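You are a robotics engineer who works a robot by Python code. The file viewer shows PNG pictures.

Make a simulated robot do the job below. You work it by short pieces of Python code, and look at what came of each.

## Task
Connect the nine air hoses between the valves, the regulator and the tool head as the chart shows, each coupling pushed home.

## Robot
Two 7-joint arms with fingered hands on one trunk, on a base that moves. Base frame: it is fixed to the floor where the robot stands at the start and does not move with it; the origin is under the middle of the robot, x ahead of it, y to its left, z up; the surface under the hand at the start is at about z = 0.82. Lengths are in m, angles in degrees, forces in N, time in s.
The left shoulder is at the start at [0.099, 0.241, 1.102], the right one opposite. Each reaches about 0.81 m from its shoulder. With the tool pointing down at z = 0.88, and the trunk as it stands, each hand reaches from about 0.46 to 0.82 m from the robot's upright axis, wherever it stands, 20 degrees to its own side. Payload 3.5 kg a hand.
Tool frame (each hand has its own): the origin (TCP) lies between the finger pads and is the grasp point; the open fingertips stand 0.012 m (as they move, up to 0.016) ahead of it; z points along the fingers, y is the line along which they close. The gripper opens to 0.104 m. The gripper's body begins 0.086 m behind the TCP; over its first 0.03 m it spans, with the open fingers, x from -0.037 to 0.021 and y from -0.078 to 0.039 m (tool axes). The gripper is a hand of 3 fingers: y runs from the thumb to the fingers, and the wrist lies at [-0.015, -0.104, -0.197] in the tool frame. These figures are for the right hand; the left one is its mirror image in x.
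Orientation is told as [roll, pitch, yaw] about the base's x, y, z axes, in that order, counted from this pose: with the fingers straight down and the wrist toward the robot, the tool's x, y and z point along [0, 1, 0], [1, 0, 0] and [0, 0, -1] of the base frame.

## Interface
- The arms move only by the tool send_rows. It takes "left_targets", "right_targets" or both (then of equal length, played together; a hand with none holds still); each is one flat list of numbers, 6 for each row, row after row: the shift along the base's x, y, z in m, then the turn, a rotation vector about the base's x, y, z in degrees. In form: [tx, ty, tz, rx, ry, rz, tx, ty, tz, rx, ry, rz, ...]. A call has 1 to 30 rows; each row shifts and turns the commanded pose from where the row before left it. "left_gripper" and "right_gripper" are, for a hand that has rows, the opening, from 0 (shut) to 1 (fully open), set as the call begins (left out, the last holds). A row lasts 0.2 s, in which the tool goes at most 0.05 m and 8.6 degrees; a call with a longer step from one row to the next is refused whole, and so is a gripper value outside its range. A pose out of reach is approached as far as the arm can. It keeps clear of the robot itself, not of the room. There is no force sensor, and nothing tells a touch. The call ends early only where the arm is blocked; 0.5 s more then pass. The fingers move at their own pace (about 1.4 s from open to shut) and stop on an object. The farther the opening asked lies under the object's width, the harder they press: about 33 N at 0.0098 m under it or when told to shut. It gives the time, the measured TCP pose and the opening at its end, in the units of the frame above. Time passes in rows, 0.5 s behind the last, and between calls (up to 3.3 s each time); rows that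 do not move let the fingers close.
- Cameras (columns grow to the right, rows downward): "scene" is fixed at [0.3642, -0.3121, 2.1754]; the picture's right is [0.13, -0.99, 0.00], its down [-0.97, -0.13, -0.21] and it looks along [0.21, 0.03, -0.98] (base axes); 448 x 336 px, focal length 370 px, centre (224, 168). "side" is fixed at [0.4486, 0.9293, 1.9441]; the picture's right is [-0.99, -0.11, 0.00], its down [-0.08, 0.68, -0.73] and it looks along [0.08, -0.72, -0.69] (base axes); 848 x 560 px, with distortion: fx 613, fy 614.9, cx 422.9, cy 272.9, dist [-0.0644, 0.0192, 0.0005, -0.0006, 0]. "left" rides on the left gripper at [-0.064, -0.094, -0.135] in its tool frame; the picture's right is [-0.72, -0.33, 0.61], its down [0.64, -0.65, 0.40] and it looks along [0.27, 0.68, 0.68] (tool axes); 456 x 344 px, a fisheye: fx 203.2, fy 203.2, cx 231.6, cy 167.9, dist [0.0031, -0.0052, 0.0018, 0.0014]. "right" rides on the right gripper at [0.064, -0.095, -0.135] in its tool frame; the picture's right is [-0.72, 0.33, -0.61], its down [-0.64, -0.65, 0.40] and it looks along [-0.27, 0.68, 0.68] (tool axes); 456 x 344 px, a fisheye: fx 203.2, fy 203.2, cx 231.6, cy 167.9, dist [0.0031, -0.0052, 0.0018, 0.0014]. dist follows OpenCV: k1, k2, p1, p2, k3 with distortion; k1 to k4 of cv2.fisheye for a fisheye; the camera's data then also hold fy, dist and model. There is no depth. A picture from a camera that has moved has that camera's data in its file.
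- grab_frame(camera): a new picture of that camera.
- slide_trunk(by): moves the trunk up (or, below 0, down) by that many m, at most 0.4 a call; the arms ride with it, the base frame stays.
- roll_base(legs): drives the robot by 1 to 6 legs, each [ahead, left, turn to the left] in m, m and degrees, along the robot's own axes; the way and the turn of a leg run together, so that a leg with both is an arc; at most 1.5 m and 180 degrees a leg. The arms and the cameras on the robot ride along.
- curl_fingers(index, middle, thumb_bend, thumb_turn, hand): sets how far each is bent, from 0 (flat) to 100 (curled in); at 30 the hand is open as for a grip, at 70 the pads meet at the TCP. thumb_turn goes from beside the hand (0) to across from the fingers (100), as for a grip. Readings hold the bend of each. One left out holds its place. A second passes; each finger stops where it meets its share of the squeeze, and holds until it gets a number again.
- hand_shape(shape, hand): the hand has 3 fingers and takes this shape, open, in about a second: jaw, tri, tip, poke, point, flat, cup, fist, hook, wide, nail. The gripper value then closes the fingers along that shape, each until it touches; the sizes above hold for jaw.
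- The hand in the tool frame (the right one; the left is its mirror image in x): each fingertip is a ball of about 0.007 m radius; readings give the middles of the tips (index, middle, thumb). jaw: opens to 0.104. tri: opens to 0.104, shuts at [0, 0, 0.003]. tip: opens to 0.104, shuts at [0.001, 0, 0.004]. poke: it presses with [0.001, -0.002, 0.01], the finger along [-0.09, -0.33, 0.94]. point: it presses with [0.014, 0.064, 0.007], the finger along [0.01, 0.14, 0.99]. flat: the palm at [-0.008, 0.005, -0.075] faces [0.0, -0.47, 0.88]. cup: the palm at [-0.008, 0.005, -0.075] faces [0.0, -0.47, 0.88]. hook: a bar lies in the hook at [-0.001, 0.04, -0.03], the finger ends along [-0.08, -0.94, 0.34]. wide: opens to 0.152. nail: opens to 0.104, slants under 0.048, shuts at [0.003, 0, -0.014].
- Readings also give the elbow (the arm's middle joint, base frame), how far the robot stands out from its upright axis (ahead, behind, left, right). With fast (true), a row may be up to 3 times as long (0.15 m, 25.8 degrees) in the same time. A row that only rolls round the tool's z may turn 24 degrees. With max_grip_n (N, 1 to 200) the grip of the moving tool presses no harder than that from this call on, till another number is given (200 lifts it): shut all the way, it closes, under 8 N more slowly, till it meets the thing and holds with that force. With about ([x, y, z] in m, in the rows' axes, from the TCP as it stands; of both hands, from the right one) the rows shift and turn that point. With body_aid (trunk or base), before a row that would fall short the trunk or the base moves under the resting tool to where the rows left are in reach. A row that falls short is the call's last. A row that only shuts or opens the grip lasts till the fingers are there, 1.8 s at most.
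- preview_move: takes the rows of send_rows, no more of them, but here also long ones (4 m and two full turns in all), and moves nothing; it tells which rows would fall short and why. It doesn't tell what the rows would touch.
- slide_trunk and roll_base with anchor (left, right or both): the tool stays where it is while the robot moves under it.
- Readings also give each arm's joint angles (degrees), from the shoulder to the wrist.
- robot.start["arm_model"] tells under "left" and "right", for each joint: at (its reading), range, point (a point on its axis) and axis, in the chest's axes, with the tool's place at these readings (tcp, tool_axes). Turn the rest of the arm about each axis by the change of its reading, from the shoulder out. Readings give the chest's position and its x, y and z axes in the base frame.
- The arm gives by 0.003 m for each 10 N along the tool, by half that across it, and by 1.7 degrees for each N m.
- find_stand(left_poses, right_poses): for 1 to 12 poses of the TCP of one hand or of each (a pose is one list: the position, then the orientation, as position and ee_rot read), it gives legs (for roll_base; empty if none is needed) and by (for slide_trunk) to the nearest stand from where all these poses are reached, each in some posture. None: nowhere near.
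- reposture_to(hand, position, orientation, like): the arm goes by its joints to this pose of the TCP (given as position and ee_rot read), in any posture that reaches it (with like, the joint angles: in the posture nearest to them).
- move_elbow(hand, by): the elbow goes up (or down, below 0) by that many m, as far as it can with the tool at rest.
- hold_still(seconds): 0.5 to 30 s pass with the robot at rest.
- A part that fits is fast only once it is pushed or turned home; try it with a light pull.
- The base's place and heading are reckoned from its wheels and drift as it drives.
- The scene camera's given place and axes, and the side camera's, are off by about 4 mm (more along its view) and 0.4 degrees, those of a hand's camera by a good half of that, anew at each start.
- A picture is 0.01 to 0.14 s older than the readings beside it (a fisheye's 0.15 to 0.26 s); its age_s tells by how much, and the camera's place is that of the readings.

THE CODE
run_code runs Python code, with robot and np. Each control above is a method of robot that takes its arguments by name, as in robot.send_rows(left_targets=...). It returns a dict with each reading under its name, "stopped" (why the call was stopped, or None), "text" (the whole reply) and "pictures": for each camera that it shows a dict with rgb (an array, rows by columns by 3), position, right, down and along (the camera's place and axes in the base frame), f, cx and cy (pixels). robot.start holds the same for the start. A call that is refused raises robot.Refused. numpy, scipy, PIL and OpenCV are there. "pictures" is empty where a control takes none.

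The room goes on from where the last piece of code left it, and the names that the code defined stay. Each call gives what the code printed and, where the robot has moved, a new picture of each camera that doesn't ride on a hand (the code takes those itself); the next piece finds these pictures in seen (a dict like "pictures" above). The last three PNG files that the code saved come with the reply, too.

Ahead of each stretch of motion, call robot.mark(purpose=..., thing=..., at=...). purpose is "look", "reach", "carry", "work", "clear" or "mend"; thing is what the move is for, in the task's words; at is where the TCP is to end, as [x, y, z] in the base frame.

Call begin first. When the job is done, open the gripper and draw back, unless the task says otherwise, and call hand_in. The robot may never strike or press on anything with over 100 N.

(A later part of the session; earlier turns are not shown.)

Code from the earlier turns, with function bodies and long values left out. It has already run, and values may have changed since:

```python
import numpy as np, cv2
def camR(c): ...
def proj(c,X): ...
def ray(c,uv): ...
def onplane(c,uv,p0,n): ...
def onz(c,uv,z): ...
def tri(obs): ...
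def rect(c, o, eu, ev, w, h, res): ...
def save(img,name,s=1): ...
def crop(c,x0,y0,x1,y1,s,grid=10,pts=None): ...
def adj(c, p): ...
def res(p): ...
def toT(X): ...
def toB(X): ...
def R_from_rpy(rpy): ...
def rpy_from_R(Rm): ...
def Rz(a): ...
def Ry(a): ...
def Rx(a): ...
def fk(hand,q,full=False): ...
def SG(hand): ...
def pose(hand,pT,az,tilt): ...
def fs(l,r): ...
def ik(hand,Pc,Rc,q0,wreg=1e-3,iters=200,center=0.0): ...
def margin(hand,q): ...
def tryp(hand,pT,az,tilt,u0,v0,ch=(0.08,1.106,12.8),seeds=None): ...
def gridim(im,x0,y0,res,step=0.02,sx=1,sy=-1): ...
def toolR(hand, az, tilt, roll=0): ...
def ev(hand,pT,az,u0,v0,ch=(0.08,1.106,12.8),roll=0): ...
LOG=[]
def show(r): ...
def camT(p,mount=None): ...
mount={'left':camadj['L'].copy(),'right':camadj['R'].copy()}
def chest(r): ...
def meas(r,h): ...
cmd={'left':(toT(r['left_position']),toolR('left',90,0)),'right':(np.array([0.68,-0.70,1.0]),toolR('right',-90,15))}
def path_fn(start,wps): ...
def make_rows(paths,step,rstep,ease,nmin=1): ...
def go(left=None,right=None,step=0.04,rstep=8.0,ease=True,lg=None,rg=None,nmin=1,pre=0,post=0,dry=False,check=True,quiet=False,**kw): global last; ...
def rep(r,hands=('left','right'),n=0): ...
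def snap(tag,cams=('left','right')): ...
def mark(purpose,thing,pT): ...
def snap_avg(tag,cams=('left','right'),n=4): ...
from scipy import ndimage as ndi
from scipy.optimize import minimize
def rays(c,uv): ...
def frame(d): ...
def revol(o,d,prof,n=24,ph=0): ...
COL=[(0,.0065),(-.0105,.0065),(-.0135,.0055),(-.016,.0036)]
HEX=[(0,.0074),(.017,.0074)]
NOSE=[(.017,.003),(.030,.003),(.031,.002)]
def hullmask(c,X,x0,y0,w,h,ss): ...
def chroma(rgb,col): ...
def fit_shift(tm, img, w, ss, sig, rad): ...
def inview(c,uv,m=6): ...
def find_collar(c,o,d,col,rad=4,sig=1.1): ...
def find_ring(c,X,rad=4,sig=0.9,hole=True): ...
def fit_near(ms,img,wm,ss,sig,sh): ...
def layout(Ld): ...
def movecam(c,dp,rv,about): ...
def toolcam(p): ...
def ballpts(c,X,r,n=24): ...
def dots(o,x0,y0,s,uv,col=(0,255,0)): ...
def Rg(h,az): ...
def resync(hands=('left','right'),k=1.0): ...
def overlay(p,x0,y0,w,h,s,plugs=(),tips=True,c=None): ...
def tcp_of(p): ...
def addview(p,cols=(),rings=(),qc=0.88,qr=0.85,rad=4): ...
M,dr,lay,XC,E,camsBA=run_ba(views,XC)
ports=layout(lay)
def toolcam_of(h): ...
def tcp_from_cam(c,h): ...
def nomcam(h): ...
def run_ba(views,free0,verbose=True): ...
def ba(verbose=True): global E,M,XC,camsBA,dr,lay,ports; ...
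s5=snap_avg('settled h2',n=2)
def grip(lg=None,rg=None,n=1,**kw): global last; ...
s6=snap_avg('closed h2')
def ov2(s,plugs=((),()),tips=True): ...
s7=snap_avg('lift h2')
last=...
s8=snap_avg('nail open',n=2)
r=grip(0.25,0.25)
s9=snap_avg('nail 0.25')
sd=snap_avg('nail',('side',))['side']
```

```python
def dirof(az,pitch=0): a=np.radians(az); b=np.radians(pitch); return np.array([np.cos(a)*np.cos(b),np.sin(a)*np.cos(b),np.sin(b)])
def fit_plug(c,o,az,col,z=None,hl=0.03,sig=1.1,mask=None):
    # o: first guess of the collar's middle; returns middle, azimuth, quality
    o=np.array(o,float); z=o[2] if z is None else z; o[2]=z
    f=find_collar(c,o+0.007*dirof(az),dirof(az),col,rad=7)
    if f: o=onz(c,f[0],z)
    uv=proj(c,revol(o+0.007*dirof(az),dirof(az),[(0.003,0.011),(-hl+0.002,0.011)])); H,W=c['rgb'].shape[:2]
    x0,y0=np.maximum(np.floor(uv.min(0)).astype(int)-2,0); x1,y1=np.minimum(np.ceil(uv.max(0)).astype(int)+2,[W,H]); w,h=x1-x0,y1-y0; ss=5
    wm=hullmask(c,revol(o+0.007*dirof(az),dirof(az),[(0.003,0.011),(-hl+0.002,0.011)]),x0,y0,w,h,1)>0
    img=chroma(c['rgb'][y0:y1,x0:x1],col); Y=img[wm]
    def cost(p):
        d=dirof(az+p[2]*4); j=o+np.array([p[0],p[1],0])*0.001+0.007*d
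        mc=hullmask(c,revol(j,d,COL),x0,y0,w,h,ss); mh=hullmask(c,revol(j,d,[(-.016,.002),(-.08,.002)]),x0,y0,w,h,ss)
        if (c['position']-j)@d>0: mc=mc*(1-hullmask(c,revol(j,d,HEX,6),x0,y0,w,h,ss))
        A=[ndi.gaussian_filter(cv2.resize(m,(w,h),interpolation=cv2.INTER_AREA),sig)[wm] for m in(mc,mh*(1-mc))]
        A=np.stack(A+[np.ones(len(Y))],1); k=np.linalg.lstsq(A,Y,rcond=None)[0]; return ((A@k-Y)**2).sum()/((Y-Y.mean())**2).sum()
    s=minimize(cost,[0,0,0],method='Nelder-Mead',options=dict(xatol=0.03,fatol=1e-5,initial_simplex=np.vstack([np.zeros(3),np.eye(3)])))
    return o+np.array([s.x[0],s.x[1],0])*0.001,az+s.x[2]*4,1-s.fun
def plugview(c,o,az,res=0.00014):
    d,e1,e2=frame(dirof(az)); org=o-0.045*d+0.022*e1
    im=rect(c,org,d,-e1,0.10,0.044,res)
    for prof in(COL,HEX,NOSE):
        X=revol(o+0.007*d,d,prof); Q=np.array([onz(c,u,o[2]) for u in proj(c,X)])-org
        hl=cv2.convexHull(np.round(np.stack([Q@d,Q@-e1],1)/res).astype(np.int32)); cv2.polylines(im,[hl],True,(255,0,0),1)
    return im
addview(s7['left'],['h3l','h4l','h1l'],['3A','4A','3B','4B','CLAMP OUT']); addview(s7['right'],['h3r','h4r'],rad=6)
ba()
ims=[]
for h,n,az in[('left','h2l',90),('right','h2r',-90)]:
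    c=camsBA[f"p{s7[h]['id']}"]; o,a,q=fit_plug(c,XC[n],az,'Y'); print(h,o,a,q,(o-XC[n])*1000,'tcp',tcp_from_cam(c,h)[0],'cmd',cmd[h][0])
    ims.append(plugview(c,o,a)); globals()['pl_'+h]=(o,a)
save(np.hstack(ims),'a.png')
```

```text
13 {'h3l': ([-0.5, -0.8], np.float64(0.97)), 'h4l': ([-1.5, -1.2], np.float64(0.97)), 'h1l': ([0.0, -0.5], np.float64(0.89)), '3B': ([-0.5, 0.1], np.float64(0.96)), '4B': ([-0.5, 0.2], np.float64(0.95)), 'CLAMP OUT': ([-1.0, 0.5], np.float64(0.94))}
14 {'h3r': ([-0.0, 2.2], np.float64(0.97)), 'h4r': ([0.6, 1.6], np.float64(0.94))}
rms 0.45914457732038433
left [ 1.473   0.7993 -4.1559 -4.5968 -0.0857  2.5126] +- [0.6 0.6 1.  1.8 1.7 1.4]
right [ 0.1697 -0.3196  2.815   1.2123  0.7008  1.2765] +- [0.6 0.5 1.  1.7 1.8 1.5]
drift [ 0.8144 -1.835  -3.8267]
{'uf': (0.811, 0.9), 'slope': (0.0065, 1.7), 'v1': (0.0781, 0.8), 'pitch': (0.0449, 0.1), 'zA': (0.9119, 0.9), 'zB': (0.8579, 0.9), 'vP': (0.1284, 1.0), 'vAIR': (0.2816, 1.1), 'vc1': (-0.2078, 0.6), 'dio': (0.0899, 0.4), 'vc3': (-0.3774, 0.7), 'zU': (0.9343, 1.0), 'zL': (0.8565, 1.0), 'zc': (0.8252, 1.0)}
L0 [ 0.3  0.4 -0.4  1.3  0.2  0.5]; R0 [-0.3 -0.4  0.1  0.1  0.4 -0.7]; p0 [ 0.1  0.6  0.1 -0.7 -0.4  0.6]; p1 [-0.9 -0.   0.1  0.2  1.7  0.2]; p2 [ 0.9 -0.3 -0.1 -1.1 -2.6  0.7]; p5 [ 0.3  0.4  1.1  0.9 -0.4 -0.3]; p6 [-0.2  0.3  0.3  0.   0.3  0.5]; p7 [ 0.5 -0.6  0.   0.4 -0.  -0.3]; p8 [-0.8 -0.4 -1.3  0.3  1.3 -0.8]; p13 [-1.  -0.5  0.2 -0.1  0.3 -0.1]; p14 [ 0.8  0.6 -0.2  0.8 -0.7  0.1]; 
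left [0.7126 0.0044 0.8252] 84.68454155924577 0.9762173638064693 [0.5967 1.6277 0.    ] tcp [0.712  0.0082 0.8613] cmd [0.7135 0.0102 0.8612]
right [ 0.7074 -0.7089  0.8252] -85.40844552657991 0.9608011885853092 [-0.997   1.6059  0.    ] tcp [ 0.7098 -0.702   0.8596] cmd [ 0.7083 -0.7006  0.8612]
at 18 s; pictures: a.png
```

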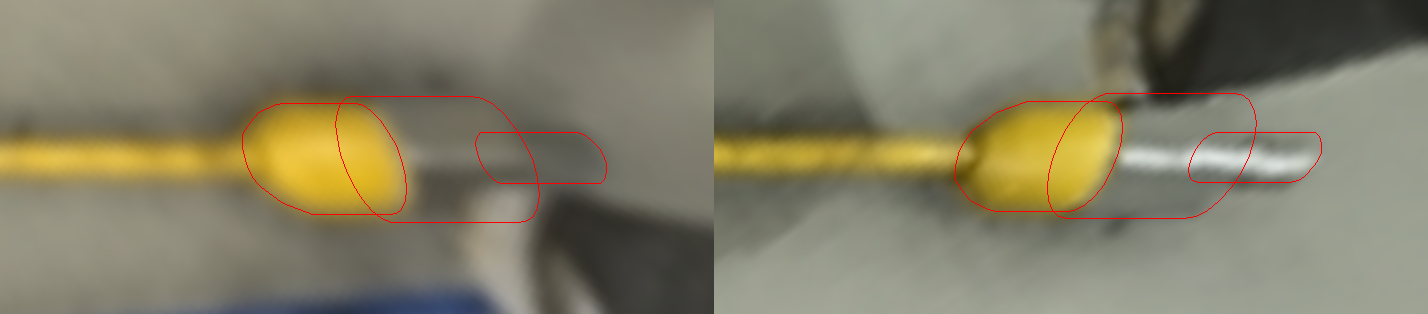

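```python
last=robot.hand_shape(shape='tip',hand='right')
PIN={'nail':np.array([0.0025,0,-0.0142]),'tip':np.array([0.001,0,0.004])}
shape={'left':'nail','right':'tip'}; tilt={'left':15,'right':12}
def pin(h): return PIN[shape[h]]*[-SG(h),1,1]
def tgt(h,X,az,roll=0):
    R_=toolR(h,az,tilt[h],roll); return (np.asarray(X,float)-R_@pin(h),R_)
zt=lay['zc']-0.0065
r=grip(None,0.24)
tl=tgt('left',np.r_[(pl_left[0]+0.002*dirof(pl_left[1]))[:2],zt+0.008]+[0.001,0.0015,0],pl_left[1])
tr=tgt('right',np.r_[(pl_right[0]+0.002*dirof(pl_right[1]))[:2],zt+0.008]+[-0.001,0.001,0],pl_right[1])
print(tl[0],tr[0])
r=go([(tl[0]+[0,0,0.014],tl[1]),tl],[(tr[0]+[0,0,0.012],tr[1]),tr],step=0.012,lg=0.23)
print(r['left_fingertips'],r['right_fingertips'])
s10=snap_avg('down again')
def ov2(s,plugs=((),()),tips=False): return np.hstack([overlay(s['left'],180,160,100,90,8,plugs[0],tips),overlay(s['right'],183,160,100,90,8,plugs[1],tips)])
save(ov2(s10,tips=True),'a.png')
sd=snap_avg('nail',('side',))['side']
save(np.hstack([crop(sd,345,250,415,320,10),crop(sd,430,100,500,170,10)]),'c.png')
```

```text
t=21.3 n=0 right pos [ 0.7088 -0.7025  0.8604] err_mm [ 0.5 -1.9 -0.8] rot_err [ 0.2 -0.  -0.1] gap 0.0229 bend [60.0, 93.0, 61.0, 100.0] q [61, 77, -50, 92, 60, -52, 16]
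   tips [[-0.0001, 0.0189, 0.0041], [-0.0092, -0.0046, -0.0464], [0.0005, -0.0209, 0.0023]]
[0.7144 0.014  0.8136] [ 0.7066 -0.71    0.8308]
t=22.9 n=6 left pos [0.7139 0.0117 0.8152] err_mm [-0.5 -2.3  1.6] rot_err [0.1 0.2 0.2] gap 0.0248 bend [71.0, 93.0, 50.0, 100.0] q [103, 37, -107, 107, 44, -74, 73]
t=22.9 n=6 right pos [ 0.7074 -0.7112  0.8324] err_mm [ 0.8 -1.2  1.6] rot_err [ 0.1 -0.1 -0.1] gap 0.0219 bend [60.0, 93.0, 61.0, 100.0] q [64, 76, -56, 85, 67, -50, 5]
[[-0.0022, 0.0191, -0.014], [0.0088, -0.0042, -0.0466], [-0.0026, -0.0195, -0.0149]] [[-0.0001, 0.0189, 0.0041], [-0.0092, -0.0046, -0.0464], [0.0005, -0.0209, 0.0023]]
at 23 s; pictures: scene, side, a.png, c.png
```

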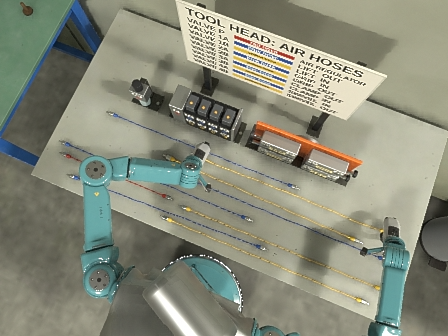

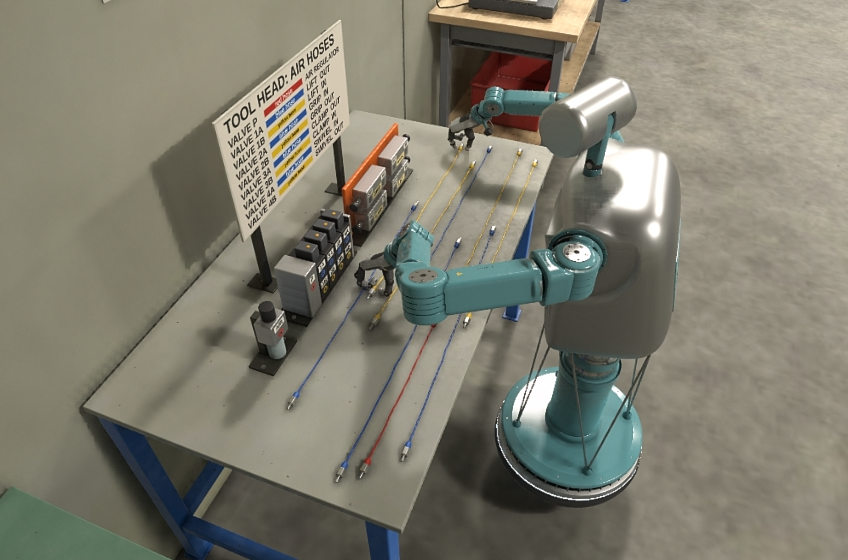

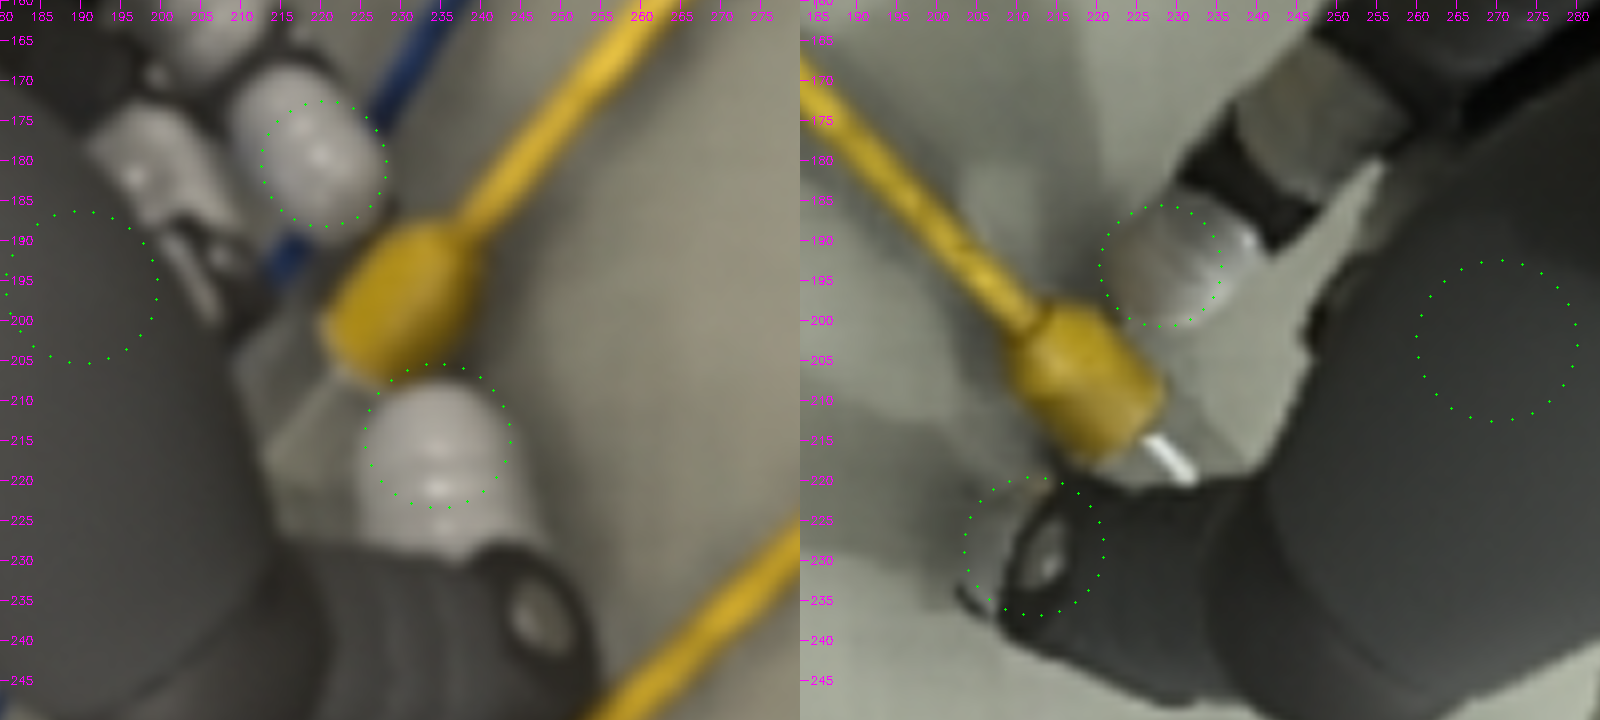

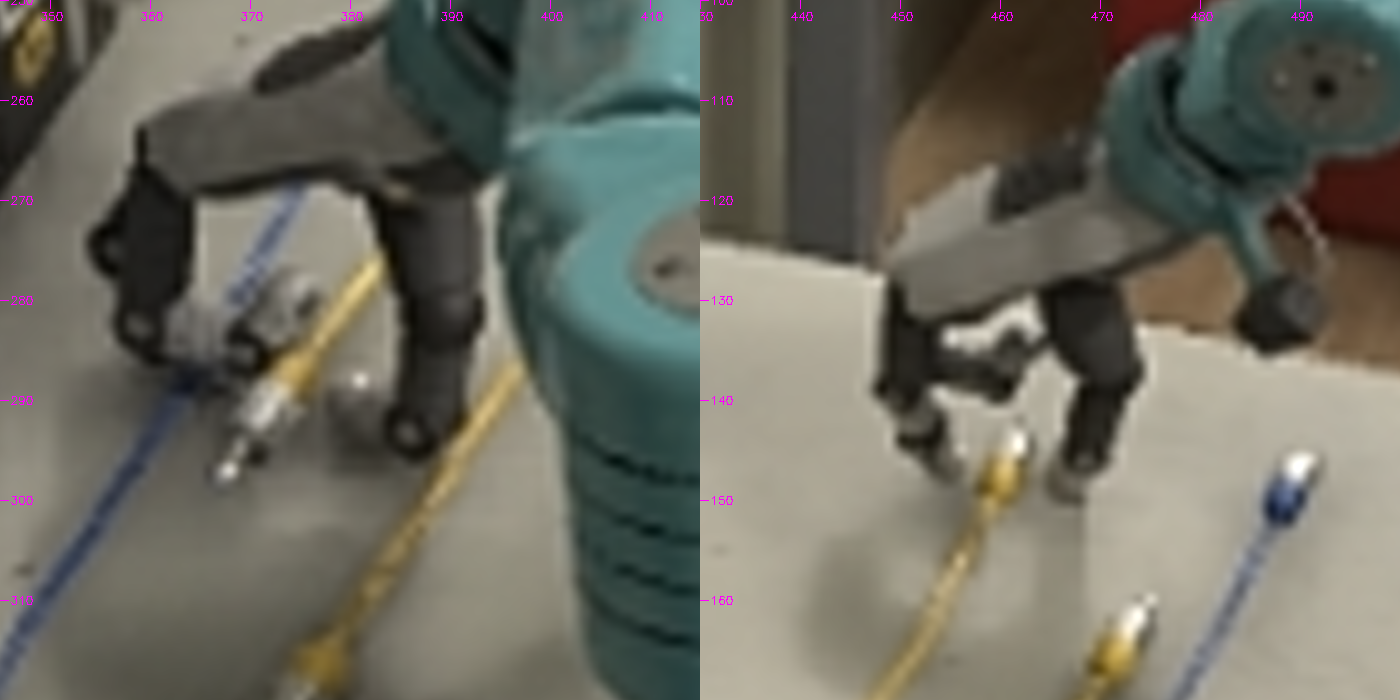

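```python
def toolpic(p):
    c=toolcam_of(p['name']); c['rgb']=p['rgb']; return c
def rel_on_table(p,X,az,col):
    # pose of the hand from the collar itself (small shift of the read pose), returns collar minus pinch middle in table axes, using the read height
    h=p['name']; c=camT(p,mount[h]); P_,R_=tcp_from_cam(c,h)
    o,a,q=fit_plug(c,X,az,col); tips=np.array(p['read'][h+'_fingertips']); tw=tips@R_.T+P_
    return o,a,q,(tw[[0,2]]-o)*1000
addview(s10['left'],['h3l','h4l','h1l'],['3A','4A','3B','4B','CLAMP OUT']); addview(s10['right'],['h3r','h4r'],rad=6)
ba(False)
for h,pl in[('left',pl_left),('right',pl_right)]:
    p=s10[h]; print(h,rel_on_table(p,pl[0],pl[1],'Y'))
    c=camsBA[f"p{p['id']}"]; P_,R_=tcp_from_cam(c,h); o,a,q=fit_plug(c,pl[0],pl[1],'Y'); tw=np.array(last[h+'_fingertips'])@R_.T+P_
    print('  BA',P_,cmd[h][0],o,a,(tw[[0,2]]-o)*1000)
```

```text
21 {'h3l': ([0.1, 1.2], np.float64(0.93)), 'h4l': ([-0.4, 1.7], np.float64(0.94)), '3A': ([-0.2, 1.5], np.float64(0.91)), '4A': ([-0.2, 1.4], np.float64(0.89)), '4B': ([-0.1, 1.2], np.float64(0.92))}
22 {'h3r': ([2.1, 0.2], np.float64(0.97)), 'h4r': ([2.2, 0.4], np.float64(0.94))}
left (array([0.7124, 0.0053, 0.8252]), np.float64(82.25373466221319), np.float64(0.938390196905357), array([[ 18.0395,  -0.0156,   1.5602],
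       [-20.4653,   2.7353,   2.4188]]))
  BA [0.7125 0.0119 0.8141] [0.7144 0.014  0.8136] [0.7132 0.0046 0.8252] 82.09890226827305 [[ 17.7944  -0.264    1.7865]
 [-20.7071   2.5386   2.6276]]
right (array([ 0.7096, -0.7106,  0.8252]), np.float64(-84.10271999707957), np.float64(0.9557904302257448), array([[ 17.2032,  -1.0731,   3.43  ],
       [-22.5563,  -3.1179,   5.0541]]))
  BA [ 0.7075 -0.7113  0.8318] [ 0.7066 -0.71    0.8308] [ 0.7084 -0.709   0.8252] -84.33282044966056 [[ 17.9808  -1.791    2.5284]
 [-21.7767  -3.8648   4.1673]]
at 23 s; pictures: none, as the robot has not moved
```

```python
r=go([(cmd['left'][0]+[0.0012,0.0008,-0.0025],cmd['left'][1])],[(cmd['right'][0]+[0.0015,0.0003,-0.001],cmd['right'][1])])
r=grip(0,0,max_grip_n=5)
s11=snap_avg('closed 5N')
save(ov2(s11,tips=False),'a.png')
```

```text
t=23.6 n=1 left pos [0.7133 0.0127 0.8141] err_mm [-2.3 -2.1  3. ] rot_err [0.  0.1 0.2] gap 0.0248 bend [72.0, 93.0, 50.0, 100.0] q [102, 37, -107, 107, 43, -74, 73]
t=23.6 n=1 right pos [ 0.7076 -0.7113  0.8329] err_mm [-0.4 -1.6  3.1] rot_err [ 0.2  0.1 -0.3] gap 0.0291 bend [60.0, 93.0, 59.0, 100.0] q [64, 75, -56, 85, 66, -50, 5]
t=25.0 n=0 left pos [0.7151 0.0137 0.8155] err_mm [-0.5 -1.1  4.4] rot_err [-0.  -0.3  0.3] gap 0.0111 bend [74.0, 95.0, 50.0, 100.0] q [102, 37, -107, 107, 43, -74, 73]
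t=25.0 n=0 right pos [ 0.7071 -0.7111  0.8315] err_mm [-1.  -1.4  1.7] rot_err [ 0.1  0.  -0.2] gap 0.0183 bend [67.0, 100.0, 63.0, 100.0] q [64, 75, -56, 85, 66, -50, 5]
   tips [[-0.0034, 0.0112, -0.0153], [0.0092, -0.0038, -0.0502], [-0.0013, -0.013, -0.0153]]
   tips [[0.0006, 0.0126, 0.0026], [-0.0078, -0.0024, -0.0569], [0.0006, -0.013, 0.0026]]
at 25 s; pictures: scene, side, a.png
```

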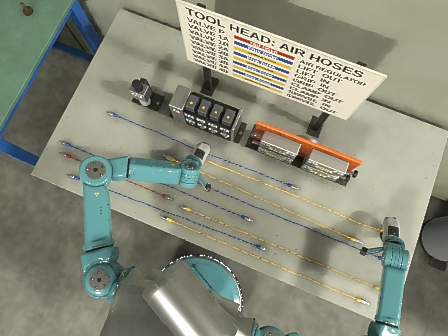

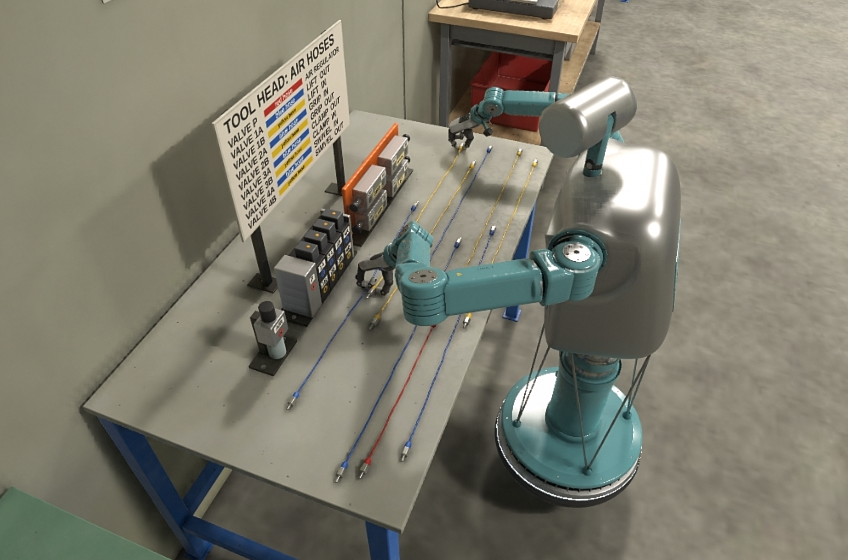

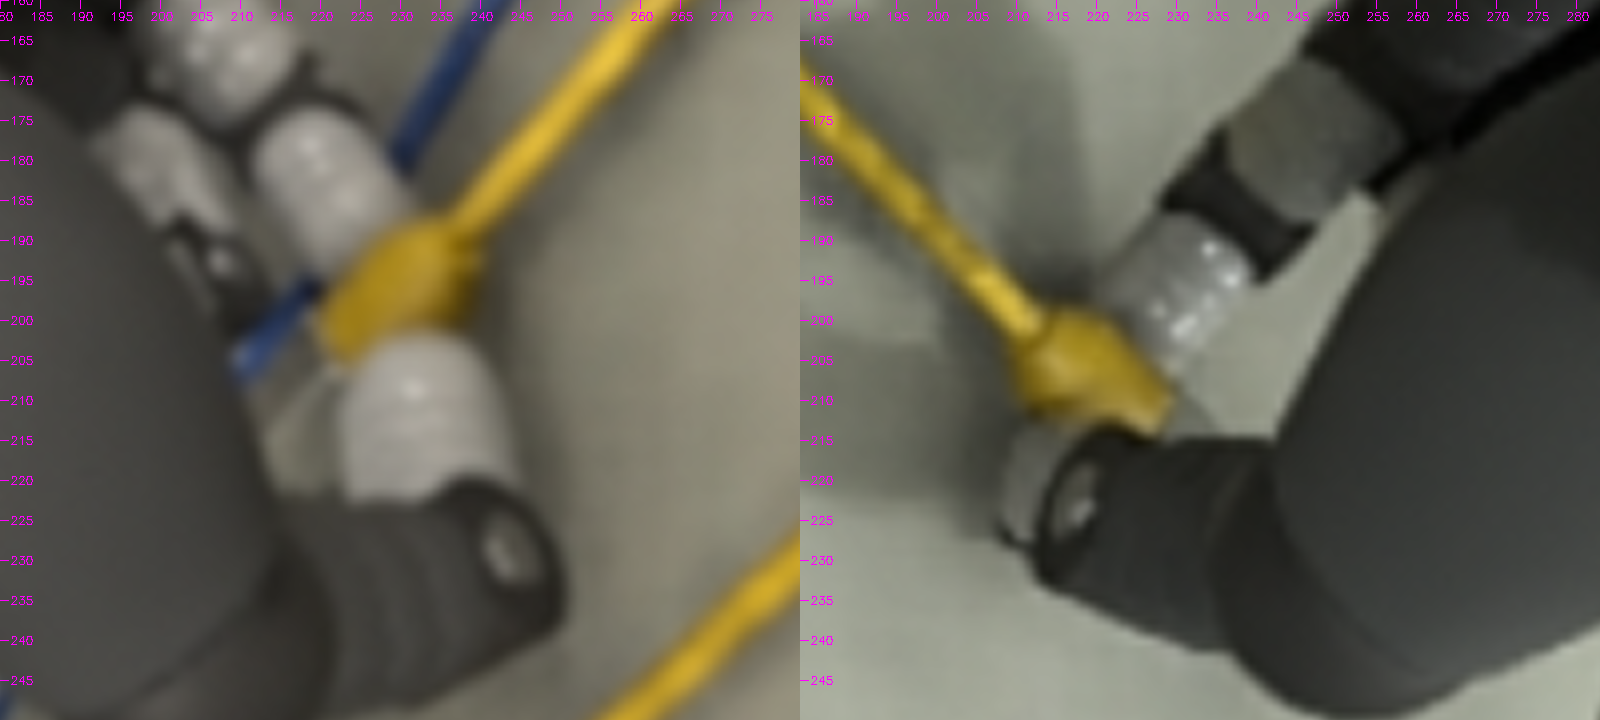

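```python
r=go([(cmd['left'][0]+[0,0,0.024],cmd['left'][1])],[(cmd['right'][0]+[0,0.003,0.024],cmd['right'][1])],step=0.0082,ease=False)
print(r['left_fingertips'],r['right_fingertips'])
s12=snap_avg('lift 5N')
save(np.vstack([ov2(s11),ov2(s12)]),'a.png')
sd=snap_avg('nail',('side',))['side']
save(np.hstack([crop(sd,345,250,415,320,10),crop(sd,430,100,500,170,10)]),'c.png')
```

```text
t=26.1 n=3 left pos [0.7148 0.0145 0.8376] err_mm [-0.8 -0.3  2.5] rot_err [0.  0.1 0.2] gap 0.009 bend [74.0, 98.0, 50.0, 100.0] q [105, 38, -106, 108, 46, -76, 71]
t=26.1 n=3 right pos [ 0.7067 -0.7092  0.8542] err_mm [-1.4 -2.5  0.4] rot_err [ 0.1  0.1 -0.2] gap 0.0138 bend [67.0, 98.0, 65.0, 100.0] q [66, 76, -54, 87, 67, -53, 5]
[[-0.0028, 0.0112, -0.0137], [0.0093, -0.0033, -0.0555], [-0.0024, -0.0145, -0.0146]] [[0.0006, 0.0126, 0.0026], [-0.0079, -0.0035, -0.0542], [0.0006, -0.013, 0.0026]]
at 26 s; pictures: scene, side, a.png, c.png
```

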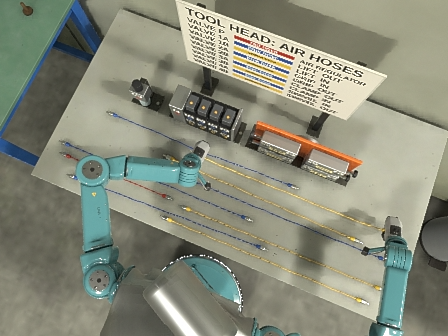

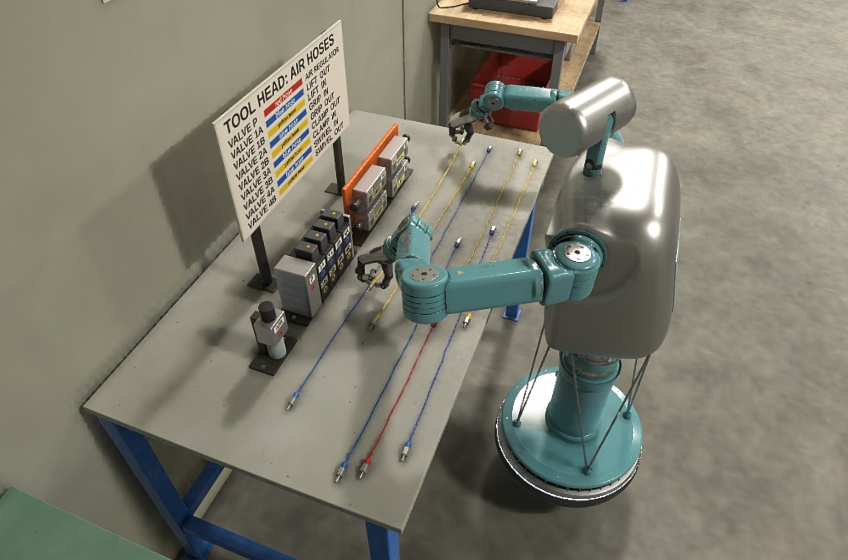

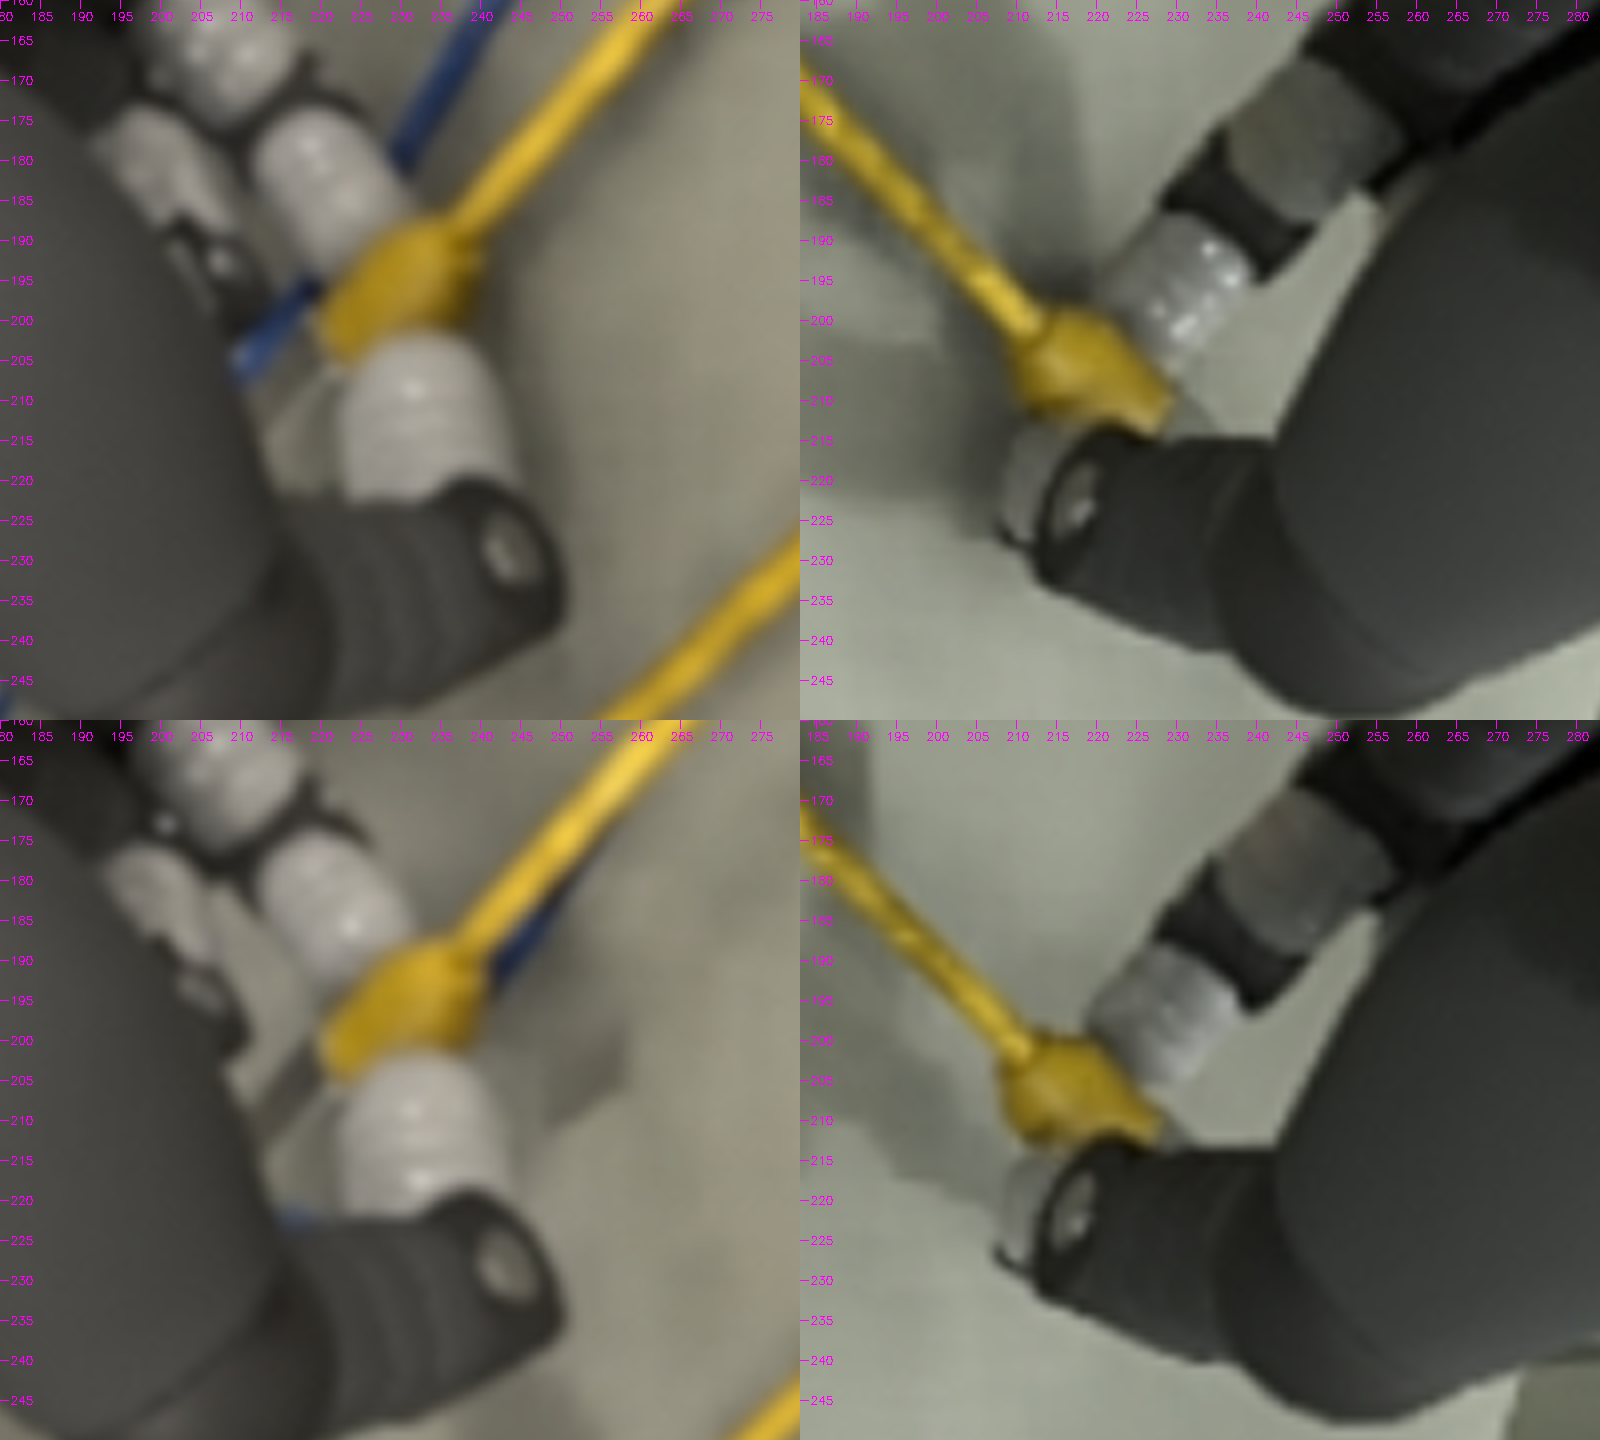

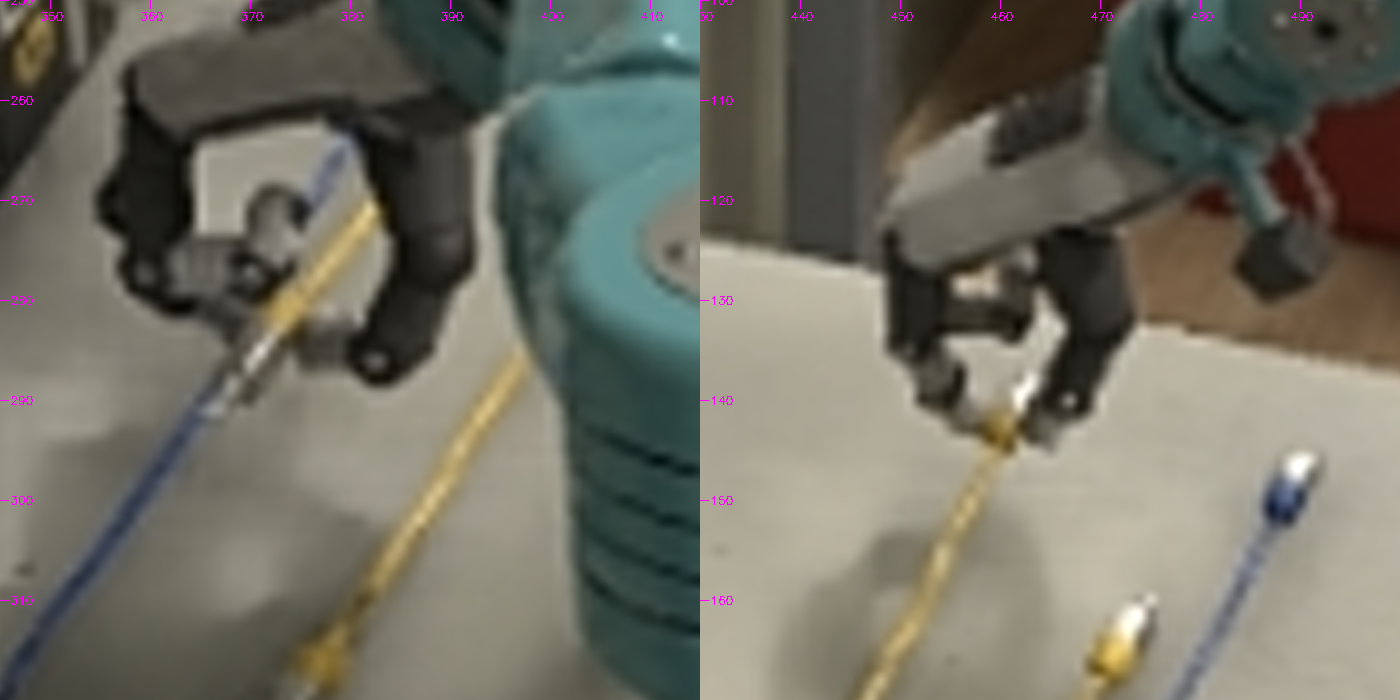

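```python
def pinchT(h): return cmd[h][0]+cmd[h][1]@pin(h)
mark('carry','yellow hose to VALVE 1B and LIFT IN',[0.79,0.078,0.85])
pl,pr=ports['1B'],ports['LIFT IN']; print(pl,pr,pinchT('left'),pinchT('right'))
wl=[tgt('left',[0.722,0.042,0.862],45),tgt('left',pl+[-0.051,0,0.003],2)]
wr=[tgt('right',[0.725,-0.575,0.862],-45),tgt('right',pr+[-0.051,0,0.003],0)]
r=go(wl,wr,step=0.025,rstep=7)
print(r['left_fingertips'],r['right_fingertips'])
s13=snap_avg('standoff 1',('left','right','side'))
save(np.vstack([ov2(s12),ov2(s13)]),'a.png')
save(np.hstack([s13['left']['rgb'],s13['right']['rgb']]),'b.png',2)
```

```text
[0.8121 0.0782 0.8581] [ 0.8089 -0.4672  0.8567] [0.715  0.0087 0.8482] [ 0.7081 -0.7066  0.8497]
t=29.5 n=14 left pos [0.7644 0.0776 0.8506] err_mm [-2.8 -0.8  2.6] rot_err [-0.1 -0.3  0.1] gap 0.0083 bend [74.0, 98.0, 50.0, 100.0] q [99, 47, -95, 72, 122, -56, -81]
t=29.5 n=14 right pos [ 0.7594 -0.4678  0.8636] err_mm [ 1.4 -0.7 -0.2] rot_err [-0.3 -0.2  0.1] gap 0.0127 bend [67.0, 97.0, 66.0, 100.0] q [79, 44, -52, 64, 99, -81, -82]
[[-0.0026, 0.0111, -0.0129], [0.0092, -0.0046, -0.0549], [-0.0012, -0.013, -0.015]] [[0.0007, 0.0111, 0.0029], [-0.0078, -0.0045, -0.0537], [0.0005, -0.0136, 0.0028]]
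at 29 s; pictures: scene, side, a.png, b.png
```

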